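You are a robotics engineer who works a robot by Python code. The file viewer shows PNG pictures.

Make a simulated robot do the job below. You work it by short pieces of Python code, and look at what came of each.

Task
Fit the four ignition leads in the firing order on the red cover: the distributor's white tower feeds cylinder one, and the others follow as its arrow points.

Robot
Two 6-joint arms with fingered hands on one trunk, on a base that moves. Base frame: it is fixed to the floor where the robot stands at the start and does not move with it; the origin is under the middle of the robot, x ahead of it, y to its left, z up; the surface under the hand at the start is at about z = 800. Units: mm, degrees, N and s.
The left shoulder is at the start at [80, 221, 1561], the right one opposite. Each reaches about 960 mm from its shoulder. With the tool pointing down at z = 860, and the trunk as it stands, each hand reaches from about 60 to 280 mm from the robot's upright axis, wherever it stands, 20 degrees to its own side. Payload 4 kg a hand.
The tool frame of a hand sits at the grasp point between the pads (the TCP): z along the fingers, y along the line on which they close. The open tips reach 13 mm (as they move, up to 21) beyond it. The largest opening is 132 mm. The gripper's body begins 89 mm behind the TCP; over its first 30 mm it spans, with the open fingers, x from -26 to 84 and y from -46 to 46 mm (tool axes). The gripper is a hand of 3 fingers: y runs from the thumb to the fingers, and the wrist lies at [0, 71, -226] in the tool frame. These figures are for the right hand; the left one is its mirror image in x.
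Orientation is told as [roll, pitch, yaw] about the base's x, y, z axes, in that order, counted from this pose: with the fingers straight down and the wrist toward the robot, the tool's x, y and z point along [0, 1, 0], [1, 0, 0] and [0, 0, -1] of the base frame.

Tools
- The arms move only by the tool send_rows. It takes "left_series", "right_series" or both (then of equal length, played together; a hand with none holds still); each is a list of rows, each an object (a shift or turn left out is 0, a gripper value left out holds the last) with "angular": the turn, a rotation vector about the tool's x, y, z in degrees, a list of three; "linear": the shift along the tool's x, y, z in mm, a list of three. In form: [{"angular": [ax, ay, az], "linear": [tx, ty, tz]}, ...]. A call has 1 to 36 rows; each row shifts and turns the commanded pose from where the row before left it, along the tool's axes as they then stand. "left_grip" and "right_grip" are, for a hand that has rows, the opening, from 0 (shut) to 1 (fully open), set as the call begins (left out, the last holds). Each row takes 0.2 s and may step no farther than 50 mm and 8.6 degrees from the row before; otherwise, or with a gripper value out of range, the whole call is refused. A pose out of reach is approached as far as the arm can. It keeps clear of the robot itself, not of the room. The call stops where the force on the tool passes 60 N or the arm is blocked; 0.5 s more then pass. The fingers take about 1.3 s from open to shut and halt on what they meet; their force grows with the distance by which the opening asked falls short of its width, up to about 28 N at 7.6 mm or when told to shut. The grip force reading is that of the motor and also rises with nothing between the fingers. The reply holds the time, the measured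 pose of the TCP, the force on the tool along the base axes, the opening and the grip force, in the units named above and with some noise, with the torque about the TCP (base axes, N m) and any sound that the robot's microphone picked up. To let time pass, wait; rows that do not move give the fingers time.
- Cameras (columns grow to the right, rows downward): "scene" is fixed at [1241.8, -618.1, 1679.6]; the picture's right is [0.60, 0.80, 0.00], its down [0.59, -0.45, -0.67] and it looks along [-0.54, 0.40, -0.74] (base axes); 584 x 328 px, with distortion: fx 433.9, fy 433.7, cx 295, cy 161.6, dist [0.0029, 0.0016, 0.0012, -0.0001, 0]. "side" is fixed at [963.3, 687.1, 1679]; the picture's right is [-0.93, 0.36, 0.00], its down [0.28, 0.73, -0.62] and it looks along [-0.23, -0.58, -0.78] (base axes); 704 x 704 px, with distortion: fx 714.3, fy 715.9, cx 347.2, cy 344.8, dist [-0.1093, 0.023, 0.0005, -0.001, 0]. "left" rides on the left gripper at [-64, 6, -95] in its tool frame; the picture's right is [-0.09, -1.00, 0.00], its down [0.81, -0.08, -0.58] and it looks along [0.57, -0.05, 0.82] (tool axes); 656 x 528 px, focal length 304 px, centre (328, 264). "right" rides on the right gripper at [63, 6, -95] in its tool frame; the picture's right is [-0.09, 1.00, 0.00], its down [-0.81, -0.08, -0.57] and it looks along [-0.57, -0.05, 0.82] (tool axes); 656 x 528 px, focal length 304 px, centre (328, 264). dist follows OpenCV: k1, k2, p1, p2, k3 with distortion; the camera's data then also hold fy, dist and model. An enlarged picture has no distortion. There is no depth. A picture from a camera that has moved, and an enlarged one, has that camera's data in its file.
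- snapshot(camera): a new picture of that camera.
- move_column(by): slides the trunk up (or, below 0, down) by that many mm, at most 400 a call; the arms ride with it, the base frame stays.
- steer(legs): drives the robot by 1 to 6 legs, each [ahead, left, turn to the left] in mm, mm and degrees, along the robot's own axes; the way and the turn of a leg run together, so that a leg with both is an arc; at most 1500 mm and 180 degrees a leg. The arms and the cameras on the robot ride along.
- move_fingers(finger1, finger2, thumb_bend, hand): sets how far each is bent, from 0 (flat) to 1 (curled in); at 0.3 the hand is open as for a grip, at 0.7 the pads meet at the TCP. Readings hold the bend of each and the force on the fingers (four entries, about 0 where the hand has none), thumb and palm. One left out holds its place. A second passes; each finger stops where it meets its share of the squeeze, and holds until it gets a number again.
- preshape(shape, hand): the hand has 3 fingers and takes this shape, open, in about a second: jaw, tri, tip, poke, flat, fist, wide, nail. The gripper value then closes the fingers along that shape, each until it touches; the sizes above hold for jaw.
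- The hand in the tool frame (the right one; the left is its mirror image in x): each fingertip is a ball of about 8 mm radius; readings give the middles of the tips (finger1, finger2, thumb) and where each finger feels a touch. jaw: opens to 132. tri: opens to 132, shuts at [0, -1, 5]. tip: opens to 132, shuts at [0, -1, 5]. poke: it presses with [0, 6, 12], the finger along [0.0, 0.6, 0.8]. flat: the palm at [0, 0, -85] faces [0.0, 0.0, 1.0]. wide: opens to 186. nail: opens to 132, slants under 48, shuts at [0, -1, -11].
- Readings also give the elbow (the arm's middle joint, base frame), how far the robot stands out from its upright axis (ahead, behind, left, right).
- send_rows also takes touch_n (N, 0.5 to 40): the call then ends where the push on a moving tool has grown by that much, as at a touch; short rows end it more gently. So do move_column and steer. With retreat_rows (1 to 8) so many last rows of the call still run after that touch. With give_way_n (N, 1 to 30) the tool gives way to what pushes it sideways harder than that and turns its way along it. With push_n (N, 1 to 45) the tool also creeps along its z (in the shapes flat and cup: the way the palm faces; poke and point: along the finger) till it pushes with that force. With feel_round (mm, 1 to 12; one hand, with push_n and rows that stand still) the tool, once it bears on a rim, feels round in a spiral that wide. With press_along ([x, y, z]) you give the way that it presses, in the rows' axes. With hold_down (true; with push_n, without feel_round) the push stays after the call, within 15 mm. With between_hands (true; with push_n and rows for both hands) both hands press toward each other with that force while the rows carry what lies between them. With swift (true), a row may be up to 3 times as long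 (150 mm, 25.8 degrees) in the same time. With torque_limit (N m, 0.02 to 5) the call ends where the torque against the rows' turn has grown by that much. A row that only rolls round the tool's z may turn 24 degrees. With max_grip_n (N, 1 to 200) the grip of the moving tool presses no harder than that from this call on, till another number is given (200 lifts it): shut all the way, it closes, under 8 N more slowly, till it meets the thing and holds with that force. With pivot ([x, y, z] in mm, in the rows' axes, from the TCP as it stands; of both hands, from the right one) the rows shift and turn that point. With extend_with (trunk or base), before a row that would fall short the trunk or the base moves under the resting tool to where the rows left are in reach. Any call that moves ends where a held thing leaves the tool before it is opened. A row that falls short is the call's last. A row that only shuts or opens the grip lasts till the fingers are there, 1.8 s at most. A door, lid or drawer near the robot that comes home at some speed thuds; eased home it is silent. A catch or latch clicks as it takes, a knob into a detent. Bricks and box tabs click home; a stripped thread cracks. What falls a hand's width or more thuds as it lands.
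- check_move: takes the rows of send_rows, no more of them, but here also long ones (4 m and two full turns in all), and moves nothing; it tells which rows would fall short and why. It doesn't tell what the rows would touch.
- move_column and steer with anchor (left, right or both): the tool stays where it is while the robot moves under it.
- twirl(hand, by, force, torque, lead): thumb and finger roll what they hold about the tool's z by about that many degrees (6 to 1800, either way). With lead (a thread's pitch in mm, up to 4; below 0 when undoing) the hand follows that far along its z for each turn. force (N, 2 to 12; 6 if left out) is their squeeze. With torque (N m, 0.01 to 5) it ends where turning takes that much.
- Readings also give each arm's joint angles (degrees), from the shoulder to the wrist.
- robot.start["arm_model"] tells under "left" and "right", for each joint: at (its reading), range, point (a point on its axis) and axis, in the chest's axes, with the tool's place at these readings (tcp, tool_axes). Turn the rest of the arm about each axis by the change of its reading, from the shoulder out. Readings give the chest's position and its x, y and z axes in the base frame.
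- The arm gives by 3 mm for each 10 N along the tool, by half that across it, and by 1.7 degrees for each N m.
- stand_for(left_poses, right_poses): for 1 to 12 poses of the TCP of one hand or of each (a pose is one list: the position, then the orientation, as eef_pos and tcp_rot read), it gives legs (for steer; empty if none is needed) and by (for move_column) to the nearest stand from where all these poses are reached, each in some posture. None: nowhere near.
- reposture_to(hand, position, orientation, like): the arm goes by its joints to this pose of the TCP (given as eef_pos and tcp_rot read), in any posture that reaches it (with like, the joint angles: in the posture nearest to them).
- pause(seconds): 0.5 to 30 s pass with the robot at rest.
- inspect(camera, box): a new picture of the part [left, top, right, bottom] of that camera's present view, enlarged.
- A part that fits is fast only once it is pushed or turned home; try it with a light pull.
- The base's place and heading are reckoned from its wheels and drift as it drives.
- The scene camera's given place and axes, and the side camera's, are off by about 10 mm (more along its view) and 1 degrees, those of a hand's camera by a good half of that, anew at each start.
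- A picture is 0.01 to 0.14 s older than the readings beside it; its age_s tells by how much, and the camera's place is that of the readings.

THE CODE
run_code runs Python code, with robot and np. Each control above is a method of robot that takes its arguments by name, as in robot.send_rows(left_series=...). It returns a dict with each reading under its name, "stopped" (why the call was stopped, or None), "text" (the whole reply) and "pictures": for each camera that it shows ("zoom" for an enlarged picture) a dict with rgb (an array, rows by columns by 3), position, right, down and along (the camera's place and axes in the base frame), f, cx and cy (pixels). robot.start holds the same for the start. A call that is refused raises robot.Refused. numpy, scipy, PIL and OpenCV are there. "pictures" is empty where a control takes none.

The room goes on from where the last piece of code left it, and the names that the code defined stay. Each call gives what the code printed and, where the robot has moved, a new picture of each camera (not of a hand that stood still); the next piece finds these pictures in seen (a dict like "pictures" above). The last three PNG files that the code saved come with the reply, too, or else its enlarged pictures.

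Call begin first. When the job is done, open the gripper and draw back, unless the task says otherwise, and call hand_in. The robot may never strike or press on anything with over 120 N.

Request:
begin()

```text
The code runs in /workdir/runs/start0.
time: 0.0
left_eef_pos: [727.9, 220.6, 1029.7]
left_tcp_rot: [0.0, -28.7, -0.1]
left_force: [-0.8, -0.3, -0.1]
left_wrist_torque: [-0.02, 0.03, -0.01]
left_grip_width: 132.0
left_finger_force: 0.0
left_shape: jaw
left_bend: [0.3, 0.3, 0.3]
left_finger forces: [0.1, 0.1, 0.0, 0.0, 0.0, 0.1]
left_fingertips: [[-11.8, 74.3, 5.4], [12.0, 74.1, 4.7], [0.1, -74.7, 3.9]]
left_joint angles: [0.0, 36.6, 0.0, 56.7, 0.0, -104.5, 0.0]
left_elbow: [333.7, 222.1, 1284.1]
right_eef_pos: [634.1, -264.9, 985.4]
right_tcp_rot: [0.0, 0.1, 0.0]
right_force: [0.7, -0.7, 0.7]
right_wrist_torque: [0.0, -0.03, 0.04]
right_grip_width: 131.9
right_finger_force: 0.1
right_shape: jaw
right_bend: [0.3, 0.3, 0.3]
right_finger forces: [0.1, 0.0, 0.0, 0.1, 0.1, 0.0]
right_fingertips: [[12.2, 73.7, 4.3], [-12.2, 74.2, 4.8], [0.5, -75.3, 4.0]]
right_joint angles: [4.1, 46.8, 0.0, 29.5, -2.9, -116.1, -4.4]
right_elbow: [379.9, -242.5, 1331.3]
trunk travel left (down, up): [-813.0, 27.0]
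robot x, y, heading: [4.6, -1.1, 0.2]
stands out: [807.0, 290.0, 292.0, 307.0]
chest position: [5.4, -0.9, 1560.0]
chest axes: [[1.0, 0.0, -0.0038], [0.0, 1.0, 0.0001], [0.0038, -0.0001, 1.0]]
at 0 s; pictures: scene, right, left, side
```

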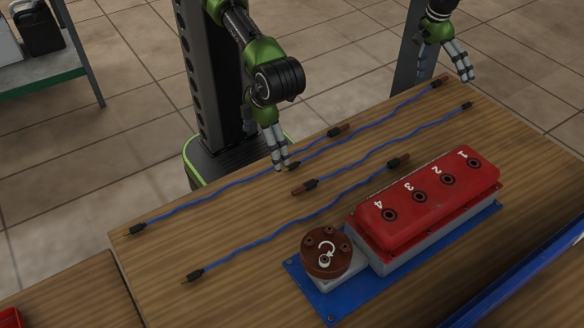

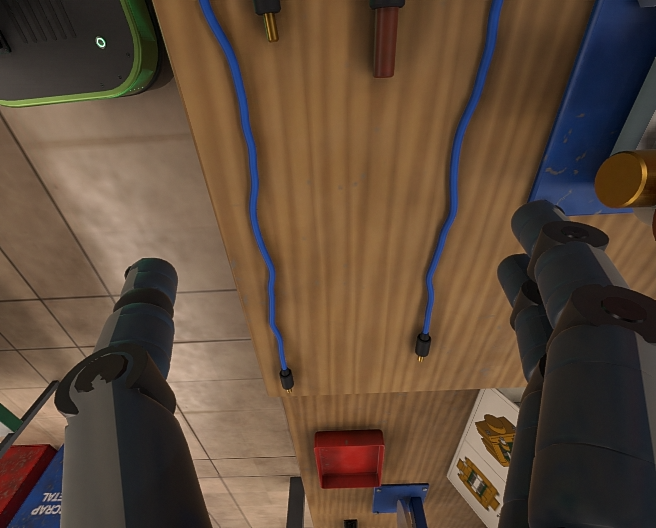

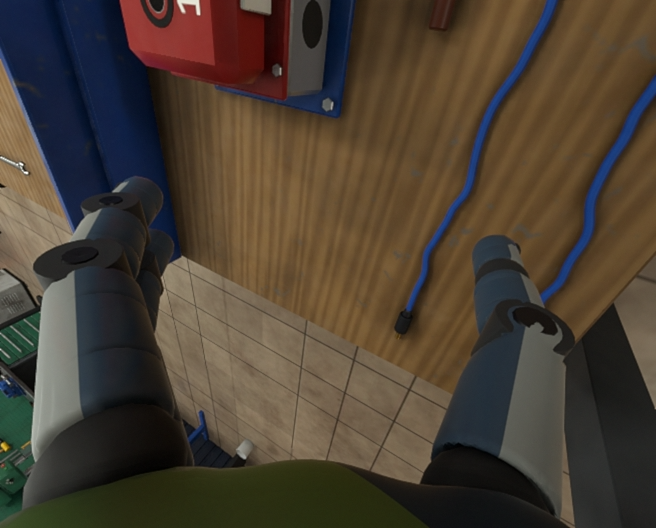

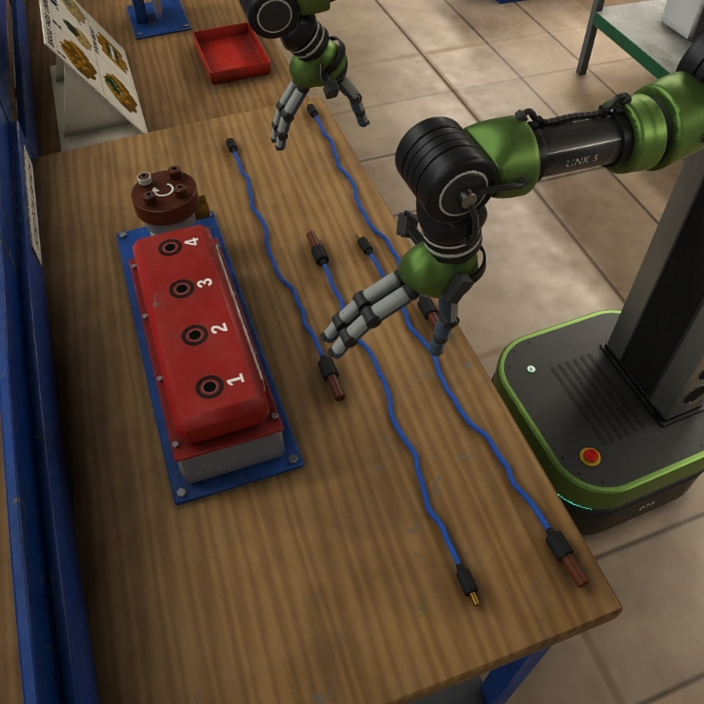

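```python
from PIL import Image
import json
print(robot.start.keys())
for k,v in robot.start['pictures'].items():
    print(k,{a:(b if a!='rgb' else b.shape) for a,b in v.items()})
def save(r,name,cam='zoom'):
    Image.fromarray(r['pictures'][cam]['rgb']).save(name)
r=robot.inspect(camera='side',box=[110,140,250,280]); save(r,'a.png'); print({a:b for a,b in r['pictures']['zoom'].items() if a!='rgb'}, r['pictures']['zoom']['rgb'].shape)
r=robot.inspect(camera='scene',box=[280,200,390,300]); save(r,'b.png')
r=robot.inspect(camera='side',box=[100,200,400,500]); save(r,'c.png')
print(robot.start['arm_model'])
```

```text
dict_keys(['stopped', 'text', 'time', 'left_eef_pos', 'left_tcp_rot', 'left_force', 'left_wrist_torque', 'left_grip_width', 'left_finger_force', 'left_shape', 'left_bend', 'left_finger forces', 'left_fingertips', 'left_joint angles', 'left_elbow', 'right_eef_pos', 'right_tcp_rot', 'right_force', 'right_wrist_torque', 'right_grip_width', 'right_finger_force', 'right_shape', 'right_bend', 'right_finger forces', 'right_fingertips', 'right_joint angles', 'right_elbow', 'trunk travel left (down, up)', 'robot x, y, heading', 'stands out', 'chest position', 'chest axes', 'pictures', 'arm_model'])
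scene {'position': array([1241.8, -618.1, 1679.6]), 'right': array([0.6014, 0.799 , 0.    ]), 'down': array([ 0.5933, -0.4465, -0.6698]), 'along': array([-0.5352,  0.4028, -0.7425]), 'f': 433.9, 'cx': 295.0, 'cy': 161.6, 'fy': 433.7, 'dist': array([ 0.0029,  0.0016,  0.0012, -0.0001,  0.    ]), 'model': 'radial', 'age_s': 0.106, 'rgb': (328, 584, 3)}
right {'position': array([ 642.2, -201.5, 1079.1]), 'right': array([ 0.9956, -0.0935, -0.0019]), 'down': array([-0.0754, -0.8144,  0.5754]), 'along': array([-0.0553, -0.5727, -0.8178]), 'f': 303.7, 'cx': 328.0, 'cy': 264.0, 'age_s': 0.126, 'rgb': (528, 656, 3)}
left {'position': array([ 687.7,  156.6, 1116.8]), 'right': array([-0.8747, -0.0928, -0.4758]), 'down': array([-0.3413,  0.8148,  0.4686]), 'along': array([ 0.3442,  0.5723, -0.7443]), 'f': 303.7, 'cx': 328.0, 'cy': 264.0, 'age_s': 0.119, 'rgb': (528, 656, 3)}
side {'position': array([ 963.3,  687.1, 1679. ]), 'right': array([-0.9316,  0.3635,  0.    ]), 'down': array([ 0.284 ,  0.7278, -0.6243]), 'along': array([-0.2269, -0.5816, -0.7812]), 'f': 714.3, 'cx': 347.2, 'cy': 344.8, 'fy': 715.9, 'dist': array([-0.1093,  0.023 ,  0.0005, -0.001 ,  0.    ]), 'model': 'radial', 'age_s': 0.117, 'rgb': (704, 704, 3)}
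{'position': array([ 963.3,  687.1, 1679. ]), 'right': array([-0.9316,  0.3635,  0.    ]), 'down': array([ 0.284 ,  0.7278, -0.6243]), 'along': array([-0.2269, -0.5816, -0.7812]), 'f': 3477.0, 'cx': 1178.1, 'cy': 1017.7, 'age_s': 0.117} (704, 704, 3)
{'left': {'at': [0.0, 36.63, 0.0, 56.71, 0.0, -104.55, 0.01], 'range': [[-107.0, 107.0], [-66.0, 124.0], [0.0, 0.0], [2.0, 147.0], [-164.0, 164.0], [-115.0, 115.0], [-172.0, 172.0]], 'point': [[73.7, 221.0, 104.0], [74.1, 221.0, 0.4], [141.6, 221.0, -89.6], [329.3, 221.0, -276.9], [440.9, 221.0, -308.0], [673.1, 221.0, -293.6], [659.7, 221.0, -362.3]], 'axis': [[-0.0038, 0.0001, 1.0], [0.0, -1.0, 0.0001], [0.0, 0.0, 0.0], [0.0, -1.0, 0.0001], [-0.9981, 0.0, -0.0621], [0.0, -1.0, 0.0001], [0.1906, 0.0001, 0.9817]], 'slides': [False, False, False, False, False, False, False], 'tcp': [720.6, 221.0, -525.2], 'tool_axes': [[-0.0001, 1.0, 0.0], [0.8745, 0.0001, 0.485], [0.485, 0.0, -0.8745]]}, 'right': {'at': [4.08, 46.77, 0.0, 29.53, -2.9, -116.07, -4.42], 'range': [[-107.0, 107.0], [-66.0, 124.0], [0.0, 0.0], [2.0, 147.0], [-164.0, 164.0], [-115.0, 115.0], [-172.0, 172.0]], 'point': [[73.7, -220.6, 104.1], [74.1, -220.6, 0.5], [156.2, -226.5, -76.3], [373.4, -242.0, -227.6], [470.7, -248.9, -290.0], [696.3, -265.0, -344.3], [651.7, -265.0, -398.2]], 'axis': [[0.0038, -0.0001, -1.0], [-0.0712, -0.9975, -0.0001], [0.0, 0.0, 0.0], [-0.0712, -0.9975, -0.0001], [0.97, -0.0692, -0.2332], [-0.0593, -0.997, 0.0491], [-0.6381, 0.0, -0.77]], 'slides': [False, False, False, False, False, False, False], 'tcp': [627.0, -265.0, -570.3], 'tool_axes': [[0.0, 1.0, 0.0], [1.0, 0.0, 0.0061], [0.0061, 0.0, -1.0]]}}
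at 0 s; pictures: a.png, b.png, c.png
```

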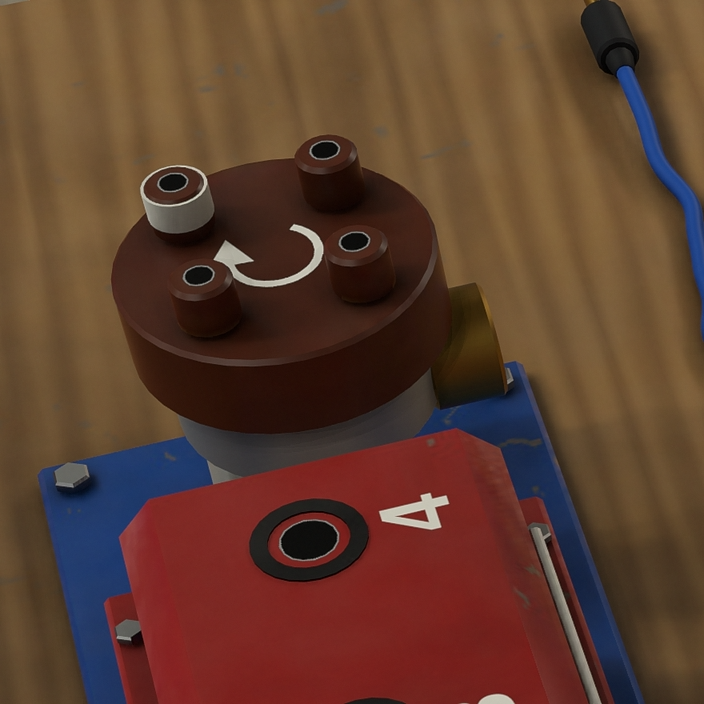

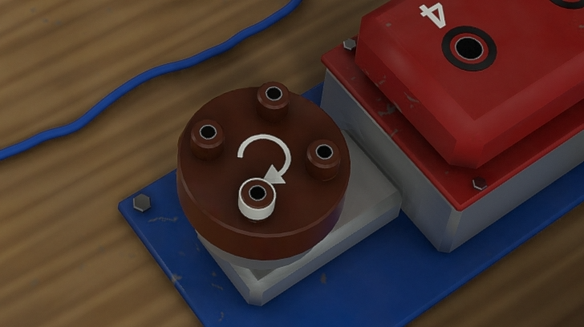

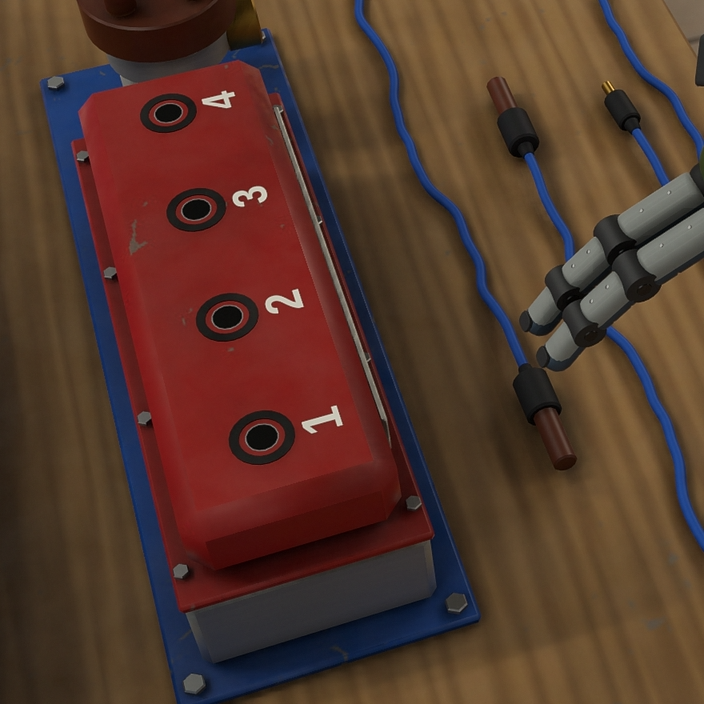

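```python
import cv2, time
from scipy.spatial.transform import Rotation as Rot
np.set_printoptions(precision=1,suppress=True)
R0=np.array([[0,1,0],[1,0,0],[0,0,-1.]]).T
def rpy2R(r): return Rot.from_euler('xyz',r,degrees=True).as_matrix()@R0
def R2rpy(R): return Rot.from_matrix(R@R0.T).as_euler('xyz',degrees=True)
def ray(c,u,v):
    if 'dist' in c:
        K=np.array([[c['f'],0,c['cx']],[0,c.get('fy',c['f']),c['cy']],[0,0,1.]])
        x,y=cv2.undistortPoints(np.array([[[u,v]]],float),K,np.array(c['dist'],float))[0,0]
    else:
        x,y=(u-c['cx'])/c['f'],(v-c['cy'])/c['f']
    d=np.array(c['along'])+x*np.array(c['right'])+y*np.array(c['down'])
    return np.array(c['position'],float),d/np.linalg.norm(d)
def onz(c,u,v,z):
    p,d=ray(c,u,v); return p+d*(z-p[2])/d[2]
def tri(obs):
    A=np.zeros((3,3));b=np.zeros(3);rs=[ray(*o) for o in obs]
    for p,d in rs:
        M=np.eye(3)-np.outer(d,d);A+=M;b+=M@p
    X=np.linalg.solve(A,b)
    return X,[round(float(np.linalg.norm(np.cross(X-p,d))),1) for p,d in rs]
def proj(c,X):
    q=np.array(X,float)-c['position']; x,y,z=q@c['right'],q@c['down'],q@c['along']; x/=z;y/=z
    if 'dist' in c:
        k1,k2,p1,p2,k3=c['dist'];r2=x*x+y*y;s=1+k1*r2+k2*r2*r2+k3*r2**3
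        x,y=x*s+2*p1*x*y+p2*(r2+2*x*x),y*s+p1*(r2+2*y*y)+2*p2*x*y
    return np.array([c['cx']+c['f']*x,c['cy']+c.get('fy',c['f'])*y])
P=robot.start['pictures'];sc=P['scene'];sd=P['side']
pts={'c1':((474,163),(209,386)),'c2':((447.5,179),(194,334.5)),'c3':((419.5,196.5),(181.5,288.5)),'c4':((389,215),(170,247)),
'white':((324.5,258),(143.5,176.5)),'tA':((309.5,240.5),(174,169)),'tB':((329.5,229),(180,188)),'tC':((344.5,246.5),(149,194)),
'L1 boot':((335,132),(429,308)),'L1 plug':((137,229),(313,110)),'L2 plug':((294,165),(365,244)),'L2 boot':((436,84),(559,544)),
'L3 boot':((311,184),(320,253)),'L3 plug':((466,105),(467,580)),'L4 boot':((394,163),(330,368)),'L4 plug':((194,275),(232,145)),
'table corner':((108,232),(310,100)),'table corner2':((450,72),(621,607))}
for k,(a,b) in pts.items():
    print(k,*tri([(sc,*a),(sd,*b)]))
r=robot.inspect(camera='side',box=[0,130,100,300]); save(r,'a.png')
r=robot.inspect(camera='left',box=[100,0,400,150]); save(r,'b.png')
r=robot.inspect(camera='right',box=[230,0,430,100]); save(r,'c.png')
```

```text
c1 [943.5 124.9 922.6] [7.8, 7.8]
c2 [940.2  34.9 924.9] [6.8, 6.8]
c3 [936.9 -54.5 926.6] [6.7, 6.7]
c4 [ 933.3 -144.1  928.7] [6.0, 6.0]
white [ 936.6 -320.3  937.5] [3.1, 3.1]
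tA [ 886.5 -319.1  937.3] [5.1, 5.1]
tB [ 888.1 -269.   934.7] [5.4, 5.4]
tC [ 938.3 -272.3  936.1] [4.8, 4.8]
L1 boot [571.8  21.2 805.1] [13.9, 13.9]
L1 plug [ 554.2 -575.1  812.4] [7.4, 7.4]
L2 plug [ 609.7 -154.   808.6] [10.3, 10.3]
L2 boot [585.7 446.3 792.3] [17.1, 17.1]
L3 boot [ 691.2 -160.   811. ] [9.8, 9.8]
L3 plug [715.1 441.2 787.9] [13.5, 13.5]
L4 boot [761.4  71.5 801.3] [11.9, 11.9]
L4 plug [ 744.7 -523.5  811.2] [4.1, 4.1]
table corner [ 533.4 -631.1  809.4] [4.3, 4.3]
table corner2 [557.9 548.9 783.9] [22.3, 22.3]
at 0 s; pictures: a.png, b.png, c.png
```

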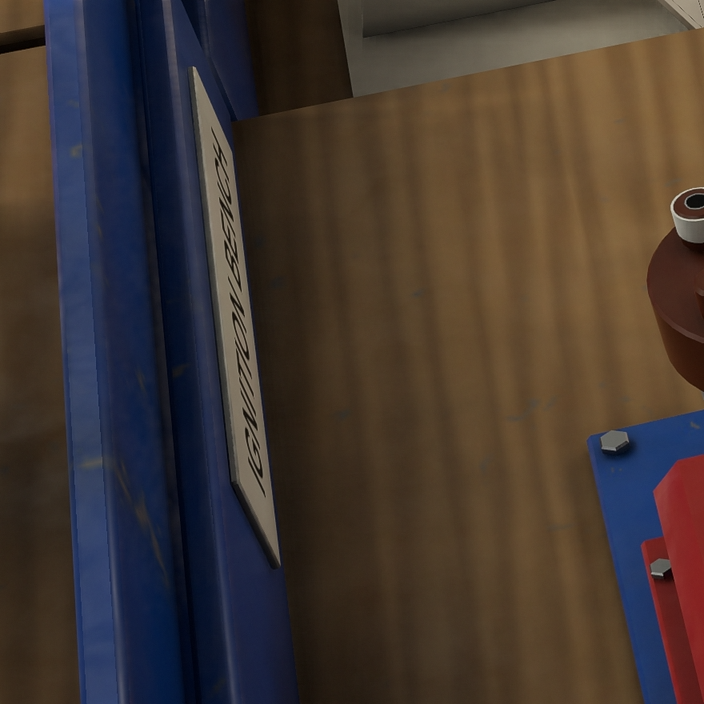

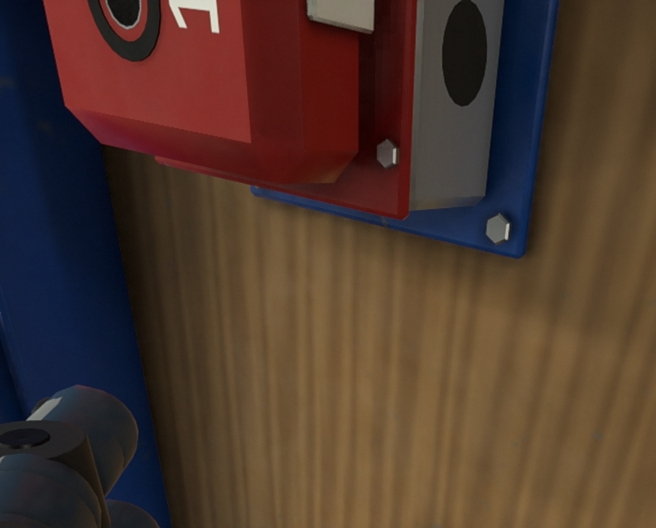

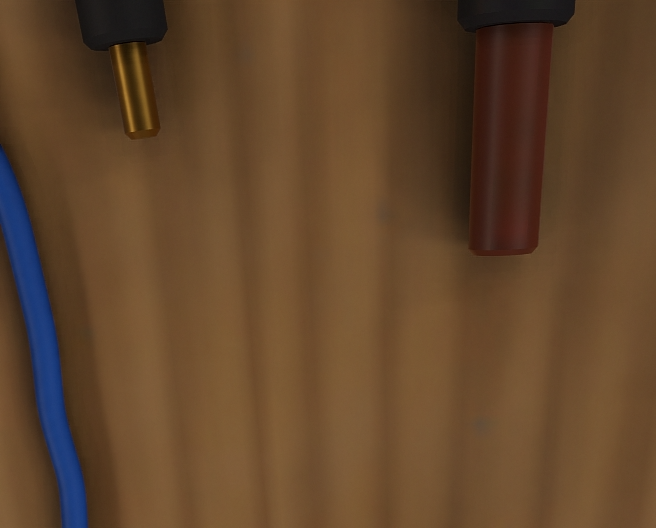

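```python
from scipy.optimize import least_squares
AM=robot.start['arm_model']
S={'r':robot.start}
def upd(r):
    S['r']=r; return r
def pose(h,r=None):
    r=r or S['r']; return np.array(r[h+'_eef_pos'],float),rpy2R(r[h+'_tcp_rot'])
def fk_chest(h,q):
    m=AM[h];Rm=np.eye(3);t=np.zeros(3);pts=[]
    for i in range(7):
        a=np.array(m['axis'][i],float);p=np.array(m['point'][i],float)
        pts.append(Rm@p+t)
        if np.linalg.norm(a)<.5: continue
        Ri=Rot.from_rotvec(a/np.linalg.norm(a)*np.radians(q[i]-m['at'][i])).as_matrix()
        t=t+Rm@(p-Ri@p);Rm=Rm@Ri
    return Rm@np.array(m['tcp'])+t,Rm@np.array(m['tool_axes']).T,pts
IDX=[0,1,3,4,5,6]
def ik(h,p,R,chest,q0=None,heading=0,n=8,seed=0):
    m=AM[h];lo=np.array([m['range'][i][0] for i in IDX]);hi=np.array([m['range'][i][1] for i in IDX])
    H=Rot.from_euler('z',heading,degrees=True).as_matrix()
    pc=H.T@(np.array(p,float)-chest);Rc=H.T@R
    def f(x):
        q=np.zeros(7);q[IDX]=x;a,b,_=fk_chest(h,q)
        return np.r_[a-pc,200*Rot.from_matrix(b@Rc.T).as_rotvec()]
    rng=np.random.default_rng(seed);sols=[]
    starts=[np.clip(np.array(q0)[IDX],lo+.01,hi-.01)] if q0 is not None else [rng.uniform(lo*.8+.1,hi*.8) for _ in range(n)]
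    for x0 in starts:
        s=least_squares(f,x0,bounds=(lo,hi),max_nfev=60)
        if np.linalg.norm(s.fun)<2:
            q=np.zeros(7);q[IDX]=s.x
            if not any(np.abs(q-o).max()<3 for o in sols): sols.append(q)
    return sols
def mkrows(p0,Ra,p1,Rb,step=40,astep=7,nmin=1):
    rv=Rot.from_matrix(Ra.T@Rb).as_rotvec()
    n=max(nmin,int(np.ceil(np.linalg.norm(p1-p0)/step)),int(np.ceil(np.degrees(np.linalg.norm(rv))/astep)))
    rows=[];R=Ra.copy();dR=Rot.from_rotvec(rv/n).as_matrix()
    for i in range(n):
        rows.append({'linear':[float(x) for x in R.T@((p1-p0)/n)],'angular':[float(x) for x in np.degrees(rv/n)]});R=R@dR
    return rows
def show(r,h):
    print('t',r['time'],'stopped',r['stopped'],'|',h,'pos',r[h+'_eef_pos'],'rot',r[h+'_tcp_rot'],'F',r[h+'_force'],'T',r[h+'_wrist_torque'],'w',r[h+'_grip_width'],'gf',r[h+'_finger_force'],'q',r[h+'_joint angles'])
    for l in r['text'].split('\n'):
        if ':' not in l or any(w in l.lower() for w in ['sound','short','click','heard','thud']): print('   >>',l)
t0=time.time()
ch=np.array(robot.start['chest position'])
for h in ['left','right']:
    p,R,_=fk_chest(h,robot.start[h+'_joint angles']);print(p+ch,R2rpy(R))
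for rpy in [(0,-28,-45),(0,-20,-90),(-30,0,-90),(-30,-20,-70),(0,-45,-45),(-45,-20,-60)]:
    print(rpy,ik('left',[680,50,1000],rpy2R(rpy),ch+[0,0,-150]))
print(time.time()-t0)
print(robot.check_move(left_series=[{'linear':[0,0,-20]}]))
```

```text
[ 725.9  220.1 1034.4] [ -0. -29.  -0.]
[ 632.4 -266.1  989.9] [-0.  -0.3 -0. ]
(0, -28, -45) []
(0, -20, -90) [array([-14.9,  43.1,   0. ,  65.2, 159.1, 112.4,  97.5]), array([ -14.9,   43.1,    0. ,   65.2,  -20.9, -112.4,  -82.5])]
(-30, 0, -90) []
(-30, -20, -70) []
(0, -45, -45) [array([ -10.1,   27.3,    0. ,   88.3,    3.1, -111.6,  -33.7])]
(-45, -20, -60) []
5.379390239715576
{'stopped': None, 'text': 'every row is in reach\nleft fingertips at the last pose, as now bent (base frame): [[785.0, 209.0, 1080.0], [785.0, 233.0, 1080.0], [653.0, 221.0, 1009.0]]', 'every row is in reach': '', 'left fingertips at the last pose, as now bent (base frame)': [[785.0, 209.0, 1080.0], [785.0, 233.0, 1080.0], [653.0, 221.0, 1009.0]], 'pictures': {}}
at 0 s; pictures: scene, side
```

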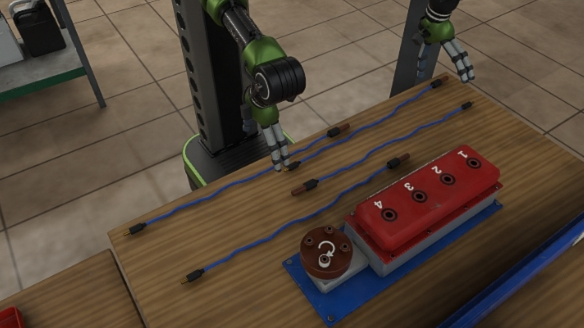

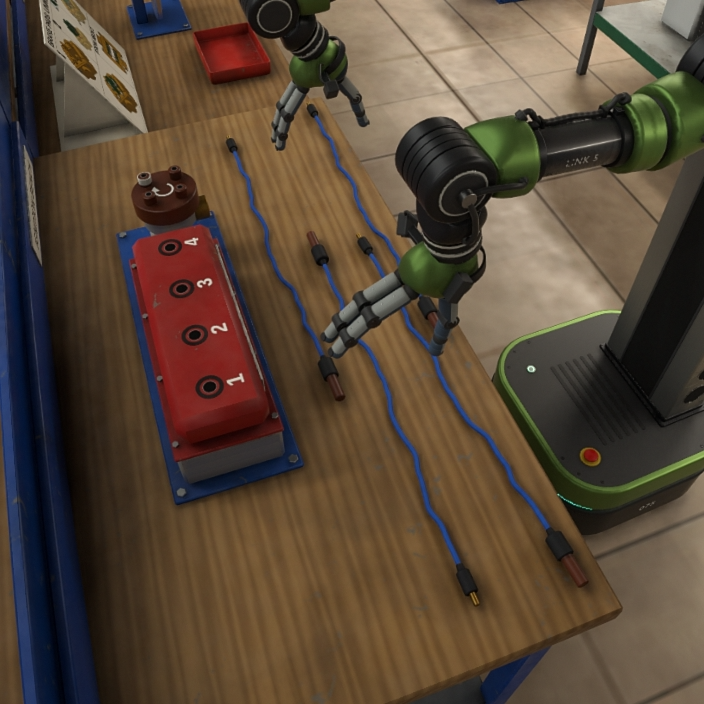

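```python
def unit(v): v=np.array(v,float); return v/np.linalg.norm(v)
def rot(a,deg): return Rot.from_rotvec(unit(a)*np.radians(deg)).as_matrix()
GE={}
for h in ['left','right']:
    q=np.zeros(7); p,R,pts=fk_chest(h,q)
    m=AM[h]
    # axes at zero
    ax=[];Rm=np.eye(3)
    for i in range(7):
        a=np.array(m['axis'][i],float); ax.append(Rm@a)
        if np.linalg.norm(a)>.5: Rm=Rm@rot(a,-m['at'][i])
    GE[h]=dict(p=p,R=R,pts=pts,ax=ax,W=R.T@(pts[5]-p))
    print(h,p,'\n',np.round(R,2).tolist(),np.array(pts),[np.round(a,2).tolist() for a in ax],GE[h]['W'])
```

```text
left [ 168.4  220.9 -934.6] 
 [[0.0, 0.76, 0.65], [1.0, -0.0, -0.0], [-0.0, 0.65, -0.76]] [[  73.7  221.   104. ]
 [  74.1  221.     0.4]
 [  74.6  221.  -112.1]
 [ 113.4  221.  -374.4]
 [  75.9  221.  -484. ]
 [  76.7  221.  -716.6]
 [  77.   221.  -786.6]] [[-0.0, 0.0, 1.0], [0.0, -1.0, 0.0], [0.0, 0.0, 0.0], [0.0, -1.0, 0.0], [-0.0, 0.0, 1.0], [0.0, -1.0, 0.0], [-0.0, 0.0, 1.0]] [   0.    70.8 -225.6]
right [ 168.4 -220.8 -934.4] 
 [[0.0, 0.76, 0.65], [1.0, 0.0, -0.0], [-0.0, 0.65, -0.76]] [[  73.7 -220.6  104.1]
 [  74.1 -220.6    0.5]
 [  74.5 -220.7 -112.1]
 [ 113.4 -220.7 -374.4]
 [  75.9 -220.7 -483.9]
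 [  76.7 -220.7 -716.5]
 [  77.  -220.7 -786.5]] [[0.0, -0.0, -1.0], [-0.0, -1.0, 0.0], [0.0, 0.0, 0.0], [-0.0, -1.0, 0.0], [0.0, -0.0, -1.0], [-0.0, -1.0, 0.0], [0.0, -0.0, -1.0]] [  -0.    70.7 -225.6]
at 0 s; pictures: none, as the robot has not moved
```

```python
def Rz(d): c,s=np.cos(np.radians(d)),np.sin(np.radians(d)); return np.array([[c,-s,0],[s,c,0],[0,0,1]])
def Ry(d): c,s=np.cos(np.radians(d)),np.sin(np.radians(d)); return np.array([[c,0,s],[0,1,0],[-s,0,c]])
def Rx(d): c,s=np.cos(np.radians(d)),np.sin(np.radians(d)); return np.array([[1,0,0],[0,c,-s],[0,s,c]])
LO=np.array([-107,-66,0,2,-164,-115,-172.]);HI=np.array([107,124,0,147,164,115,172.])
def aik(h,p,R,chest,heading=0,allsol=False):
    g=GE[h];s=1 if h=='left' else -1
    H=Rz(heading);pc=H.T@(np.array(p,float)-chest);Rc=H.T@R
    w=pc+Rc@g['W']-np.array([74,221*s,0.4])
    yaw=np.degrees(np.arctan2(w[1],w[0]));rr=np.hypot(w[0],w[1])
    a=np.hypot(39.3,374.8);b=np.hypot(36.7,342.2);d=np.hypot(rr,w[2])
    c=(d*d-a*a-b*b)/(2*a*b)
    if abs(c)>1: return []
    e=np.degrees(np.arccos(c));au=np.degrees(np.arctan2(39.3,374.8));av=np.degrees(np.arctan2(-36.7,342.2))
    q4=e+au-av
    q2=np.degrees(np.arctan2(rr,-w[2]))-np.degrees(np.arctan2(b*np.sin(np.radians(e)),a+b*c))-au
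    M=(Rz(yaw)@Ry(-q2-q4)).T@Rc@g['R'].T
    be=np.degrees(np.arccos(np.clip(M[2,2],-1,1)));al=np.degrees(np.arctan2(M[1,2],M[0,2]));ga=np.degrees(np.arctan2(M[2,1],-M[2,0]))
    out=[];wr=lambda x:(x+180)%360-180
    for A,B,G in [(al,be,ga),(wr(al+180),-be,wr(ga+180))]:
        q=np.array([s*yaw,q2,0,q4,s*A,-B,s*G])
        if allsol or ((q>=LO).all() and (q<=HI).all()): out.append(q)
    return out
def margin(q): return np.minimum(q-LO,HI-q)[IDX].min()
for h in ['left','right']: print(aik(h,*pose(h),ch,allsol=True),S['r'][h+'_joint angles'])
def RfromXZ(x,z):
    x=unit(x);z=unit(z-np.dot(z,x)*x);return np.array([x,np.cross(z,x),z]).T
def Rins(h,az):  # horizontal hand, camera on top, fingers pointing to azimuth az
    return RfromXZ([0,0,1 if h=='right' else -1],np.array([np.cos(np.radians(az)),np.sin(np.radians(az)),0]))
for bx in [0,100,150]:
  for cz in [1560,1450,1350,1250]:
    c=np.array([5+bx,0,cz])
    print('bx',bx,'cz',cz)
    for nm,h,p,R in [('pick R 600','right',[600,-300,812],R0),('pick R 745','right',[745,-520,812],R0),('pick R 555','right',[555,-575,812],R0)]+[('ins R az%d'%az,'right',[936,-320,970],Rins('right',az)) for az in (0,30,60,90)]:
        s=aik(h,p,R,c,allsol=True)
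        print('   ',nm,[q for q in s if q[5]<0],[round(margin(q)) for q in s])
```

```text
[array([   0.1,   37.4,    0. ,   54.5,   -0. , -103.5,   -0.2]), array([  0.1,  37.4,   0. ,  54.5, 180. , 103.5, 179.8])] [0.0, 36.6, 0.0, 56.7, 0.0, -104.5, 0.0]
[array([   3.9,   49.9,    0. ,   22.5,   -2.7, -112.6,   -4.1]), array([  3.9,  49.9,   0. ,  22.5, 177.3, 112.6, 175.9])] [4.1, 46.8, 0.0, 29.5, -2.9, -116.1, -4.4]
bx 0 cz 1560
    pick R 600 [] []
    pick R 745 [] []
    pick R 555 [] []
    ins R az0 [] []
    ins R az30 [] []
    ins R az60 [] []
    ins R az90 [] []
bx 0 cz 1450
    pick R 600 [] []
    pick R 745 [] []
    pick R 555 [] []
    ins R az0 [] []
    ins R az30 [] []
    ins R az60 [] []
    ins R az90 [] []
bx 0 cz 1350
    pick R 600 [array([   7.6,   36.5,    0. ,   53.8,   -6.4, -130.1,  -10. ])] [-15, -15]
    pick R 745 [] []
    pick R 555 [] []
    ins R az0 [] []
    ins R az30 [] []
    ins R az60 [] []
    ins R az90 [] []
bx 0 cz 1250
    pick R 600 [array([   7.6,   37.3,    0. ,   69.1,   -8.8, -146.1,  -13.1])] [-31, -31]
    pick R 745 [] []
    pick R 555 [array([  32.9,   48.6,    0. ,   48.4,  -26.9, -129.2,  -44.1])] [-14, -14]
    ins R az0 [array([ 15. ,  51.9,   0. ,  30.8,  95. , -55.6,  -8.9])] [29, 1]
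    ins R az30 [] []
    ins R az60 [] []
    ins R az90 [] []
bx 100 cz 1560
    pick R 600 [] []
    pick R 745 [] []
    pick R 555 [] []
    ins R az0 [] []
    ins R az30 [] []
    ins R az60 [] []
    ins R az90 [] []
bx 100 cz 1450
    pick R 600 [array([   9.1,   19.4,    0. ,   64.6,   -7.1, -123.7,  -10.9])] [-9, -9]
    pick R 745 [] []
    pick R 555 [array([  38.4,   36.1,    0. ,   37.3,  -24.6, -105.4,  -38.1])] [10, 9]
    ins R az0 [] []
    ins R az30 [] []
    ins R az60 [] []
    ins R az90 [] []
bx 100 cz 1350
    pick R 600 [array([   9.1,   18.3,    0. ,   82.9,   -9.3, -140.7,  -14.2])] [-26, -26]
    pick R 745 [] []
    pick R 555 [array([  38.4,   30.9,    0. ,   63.4,  -29. , -124.2,  -48.5])] [-9, -9]
    ins R az0 [array([ 17.7,  30.1,   0. ,  53.2,  94.2, -58.2,  -7.8])] [51, 0]
    ins R az30 [] []
    ins R az60 [] []
    ins R az90 [] []
bx 100 cz 1250
    pick R 600 [array([   9.1,   21.8,    0. ,   94.8,  -14.5, -155.8,  -20.2])] [-41, -41]
    pick R 745 [] []
    pick R 555 [array([  38.4,   32.7,    0. ,   77.1,  -36.2, -137.3,  -59.5])] [-22, -22]
    ins R az0 [array([ 17.7,  28.8,   0. ,  72.2,  83.2, -58.6,  12.9])] [56, 5]
    ins R az30 [array([ 24.6,  53.1,   0. ,  28.3,  89.3, -94.7,  -8.6])] [20, 1]
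    ins R az60 [] []
    ins R az90 [] []
bx 150 cz 1560
    pick R 600 [array([  10.1,   18.3,    0. ,   46.4,   -6.7, -104.4,   -9.5])] [11, -9]
    pick R 745 [] []
    pick R 555 [] []
    ins R az0 [] []
    ins R az30 [] []
    ins R az60 [] []
    ins R az90 [] []
bx 150 cz 1450
    pick R 600 [array([  10.1,   10.7,    0. ,   76.7,   -8.2, -126.9,  -12.7])] [-12, -12]
    pick R 745 [] []
    pick R 555 [array([  41.7,   26.2,    0. ,   54.2,  -27.3, -110.3,  -44.4])] [5, 5]
    ins R az0 [array([ 19.4,  27.8,   0. ,  39.2, 102.9, -62.3, -26.2])] [37, 18]
    ins R az30 [] []
    ins R az60 [] []
    ins R az90 [] []
bx 150 cz 1350
    pick R 600 [array([  10.1,   10.7,    0. ,   93.5,  -11. , -143.5,  -16.7])] [-28, -28]
    pick R 745 [] []
    pick R 555 [array([  41.7,   23.9,    0. ,   74.5,  -32.1, -126.1,  -54.6])] [-11, -11]
    ins R az0 [array([ 19.4,  20.7,   0. ,  68.2,  90.7, -59.6,  -1.4])] [55, -7]
    ins R az30 [array([ 26.5,  49.2,   0. ,  18.1,  87.4, -96.2, -22.8])] [16, 15]
    ins R az60 [] []
    ins R az90 [] []
bx 150 cz 1250
    pick R 600 [array([  10.1,   14.8,    0. ,  105.2,  -18.3, -158.8,  -24.9])] [-44, -44]
    pick R 745 [array([  27. ,   50.5,    0. ,   44.8,  -22.5, -130. ,  -36.2])] [-15, -15]
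    pick R 555 [array([  41.7,   26.7,    0. ,   87. ,  -40.4, -138.5,  -66.8])] [-23, -23]
    ins R az0 [array([ 19.4,  21. ,   0. ,  84.4,  81.2, -60.8,  17.7])] [54, 10]
    ins R az30 [array([ 26.5,  39.2,   0. ,  54.4,  90.4, -96.7,   3.7])] [18, -4]
    ins R az60 [] []
    ins R az90 [] []
at 0 s; pictures: none, as the robot has not moved
```

```python
def chest(r=None):
    r=r or S['r']; return np.array(r['chest position'],float), r['robot x, y, heading'][2]
def pathcheck(h,p1,R1,p0=None,Ra=None,c=None,hd=None,n=8,verbose=True):
    if p0 is None: p0,Ra=pose(h)
    if c is None: c,hd=chest()
    rv=Rot.from_matrix(Ra.T@R1).as_rotvec();ms=[]
    for t in np.linspace(0,1,n+1):
        s=[q for q in aik(h,p0+(np.array(p1)-p0)*t,Ra@Rot.from_rotvec(rv*t).as_matrix(),c,hd or 0,True) if q[5]<0]
        ms.append(round(margin(s[0])) if s else None)
    if verbose: print(h,'margins',ms,'end q',s[0] if s else None)
    return ms
def go(L=None,Rr=None,step=40,astep=7,nmin=1,quiet=False,hold=0,**kw):
    T={h:t for h,t in (('left',L),('right',Rr)) if t is not None};rows={}
    for h,(p,R) in T.items():
        p0,Ra=pose(h); R=Ra if R is None else R; T[h]=(np.array(p,float),R)
        nmin=max(nmin,len(mkrows(p0,Ra,*T[h],step,astep)))
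    for h in T: rows[h]=mkrows(*pose(h),*T[h],step,astep,nmin)+[{}]*hold
    n=nmin+hold
    for i in range(0,n,36):
        r=upd(robot.send_rows(**{h+'_series':rows[h][i:i+36] for h in T},**kw))
        if r['stopped']: break
    if not quiet or r['stopped']:
        for h in T: show(r,h)
    return r
for p in ([620,120,1100],[600,150,1120],[580,120,1080]):
    pathcheck('left',p,Rins('left',-10))
    pathcheck('left',p,Ry(20)@Rins('left',-10))
```

```text
left margins [12, 12, 15, 20, 27, 36, 45, 54, 59] end q [  1.3  -6.3   0.   88.4  96.2 -52.1 -10.1]
left margins [12, 10, 12, 15, 21, 28, 37, 48, 47] end q [  1.2  -5.9   0.  100.1  71.6 -55.6  29.7]
left margins [12, 11, 13, 18, 24, 32, 40, 49, 52] end q [  6.8  -9.7   0.   95.   93.  -57.4  -5.5]
left margins [12, 10, 10, 13, 18, 24, 33, 42, 41] end q [  6.6  -8.7   0.  106.1  71.3 -61.7  31.4]
left margins [12, 12, 15, 20, 27, 36, 45, 54, 55] end q [  1.5 -11.5   0.   89.8  99.  -52.8 -14.7]
left margins [12, 10, 11, 15, 21, 28, 38, 46, 45] end q [  1.4 -11.8   0.  102.3  74.1 -54.7  25.4]
at 0 s; pictures: none, as the robot has not moved
```

```python
r=go(L=([660,60,1060],Rins('left',-10)))
c=r['pictures']['left']; print(proj(c,[885,0,895]))
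u,v=proj(c,[885,0,895])
z=robot.inspect(camera='left',box=[int(u-160),int(v-100),int(u+160),int(v+100)]); save(z,'a.png')
```

```text
t 4.5 stopped None | left pos [659.5, 62.7, 1061.2] rot [-89.9, 0.2, 80.0] F [-0.3, -0.1, -0.6] T [0.0, -0.01, 0.0] w 132.0 gf 0.2 q [-7.8, 1.8, 0.0, 73.4, 105.9, -44.3, -21.7]
Traceback (most recent call last):
  File "code7", line 3, in <module>
    c=r['pictures']['left']; print(proj(c,[885,0,895]))
      ~~~~~~~~~~~~~^^^^^^^^
KeyError: 'left'
at 4 s; pictures: scene, left, side
```

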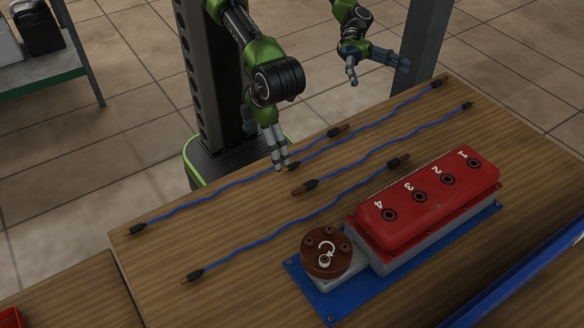

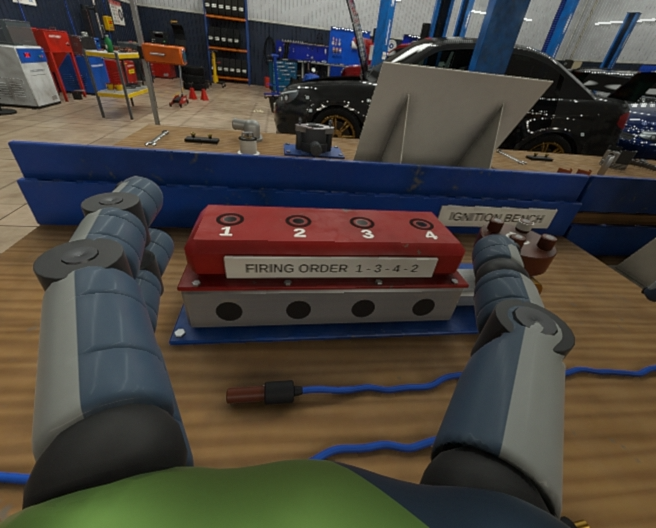

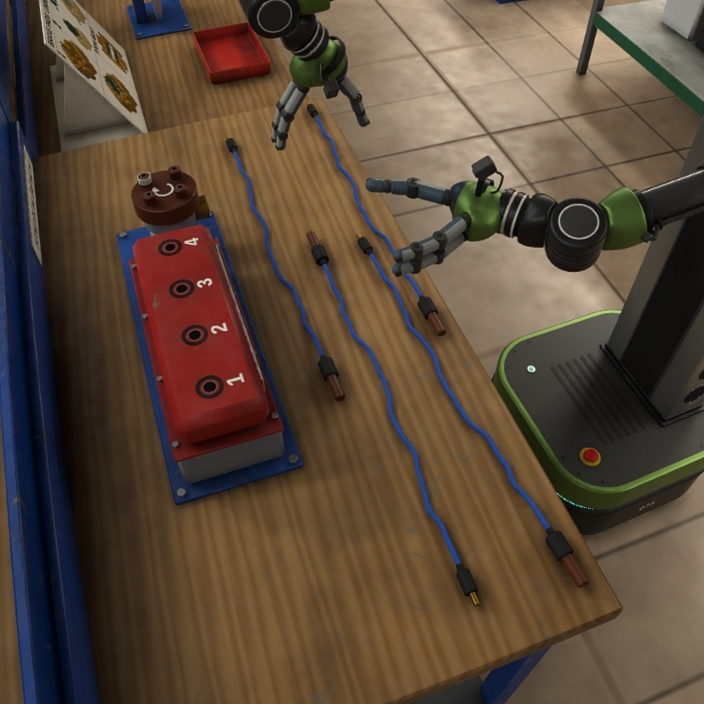

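```python
def snap(cam):
    r=robot.snapshot(camera=cam); return r['pictures'][cam]
def zoom(cam,box):
    return robot.inspect(camera=cam,box=[int(round(b)) for b in box])['pictures']['zoom']
def sv(c,name): Image.fromarray(c['rgb'] if isinstance(c,dict) else c).save(name)
def grip(h,w,n=1,**kw):
    r=upd(robot.send_rows(**{h+'_series':[{}]*n,h+'_grip':float(np.clip(w/132,0,1))},**kw)); return r
sv(zoom('left',[170,180,480,350]),'a.png')
ims=[];ims2=[]
for shp in ['jaw','tri','tip','nail']:
    r=upd(robot.preshape(shape=shp,hand='left'))
    for w in [45,20]:
        r=grip('left',w); print(shp,w,r['left_grip_width'],r['left_fingertips'],r['left_bend'])
    ims.append(cv2.resize(snap('left')['rgb'],(492,396)))
    ims2.append(cv2.resize(zoom('side',[350,150,510,310])['rgb'],(450,450)))
sv(np.vstack([np.hstack(ims[:2]),np.hstack(ims[2:])]),'b.png')
sv(np.vstack([np.hstack(ims2[:2]),np.hstack(ims2[2:])]),'c.png')
print(r['text'])
```

```text
jaw 45 44.3 [[-12.5, 29.5, 5.1], [11.9, 30.3, 5.2], [0.2, -30.9, 4.2]] [0.57, 0.57, 0.56]
jaw 20 18.6 [[-12.7, 16.5, 4.7], [12.1, 17.9, 4.8], [-1.2, -17.9, 4.0]] [0.65, 0.65, 0.64]
tri 45 44.6 [[-11.7, 30.0, 5.1], [11.4, 30.2, 5.5], [0.1, -30.2, 4.5]] [0.57, 0.57, 0.56]
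tri 20 18.6 [[-11.6, 17.5, 5.1], [12.8, 16.7, 5.1], [0.6, -17.4, 3.7]] [0.65, 0.65, 0.64]
tip 45 44.0 [[-12.0, 30.8, 4.9], [12.6, 29.9, 4.5], [-0.2, -30.7, 3.9]] [0.56, 0.56, 0.57]
tip 20 19.2 [[-12.0, 17.2, 4.5], [11.7, 16.7, 5.8], [-0.2, -18.5, 4.1]] [0.65, 0.65, 0.64]
nail 45 45.6 [[-12.6, 31.0, -11.7], [11.7, 30.8, -10.6], [0.3, -32.7, -11.7]] [0.6, 0.6, 0.48]
nail 20 18.1 [[-11.8, 15.8, -12.7], [12.3, 16.4, -11.0], [0.2, -15.8, -13.3]] [0.71, 0.71, 0.5]
time: 21.9
left_eef_pos: [659.3, 62.8, 1061.1]
left_tcp_rot: [-89.9, 0.1, 80.0]
left_force: [-0.6, 0.3, -0.4]
left_mean force: [0.18, 0.21, -0.3]
left_wrist_torque: [-0.02, -0.02, -0.06]
left_grip_width: 18.1
left_finger_force: 0.1
left_shape: nail
left_bend: [0.71, 0.71, 0.5]
left_finger forces: [0.0, 0.0, 0.0, 0.1, 0.0, 0.0]
left_fingertips: [[-11.8, 15.8, -12.7], [12.3, 16.4, -11.0], [0.2, -15.8, -13.3]]
left_joint angles: [-7.8, 1.8, 0.0, 73.4, 105.9, -44.3, -21.7]
left_elbow: [129.2, 211.6, 1184.3]
right_eef_pos: [633.6, -265.1, 985.6]
right_tcp_rot: [0.0, 0.2, 0.0]
right_force: [-0.8, -0.3, -0.1]
right_mean force: [-0.19, -0.01, 0.14]
right_wrist_torque: [0.0, 0.01, 0.02]
right_grip_width: 131.9
right_finger_force: 0.0
right_shape: jaw
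right_bend: [0.3, 0.3, 0.3]
right_finger forces: [0.0, 0.1, 0.0, 0.0, 0.1, 0.1]
right_fingertips: [[12.2, 73.7, 4.3], [-12.2, 74.2, 4.8], [0.5, -75.3, 4.0]]
right_joint angles: [4.1, 47.3, 0.0, 28.5, -2.9, -115.7, -4.4]
right_elbow: [380.1, -242.2, 1334.2]
left joints allow a turn about the tool's z of: [260.0, -60.0]
trunk travel left (down, up): [-813.0, 27.0]
robot x, y, heading: [4.6, -1.1, 0.2]
stands out: [762.0, 290.0, 301.0, 307.0]
chest position: [3.8, 0.5, 1561.5]
chest axes: [[1.0, 0.0, -0.0029], [0.0, 1.0, 0.0003], [0.0029, -0.0003, 1.0]]
at 22 s; pictures: scene, left, side, a.png, b.png, c.png
```

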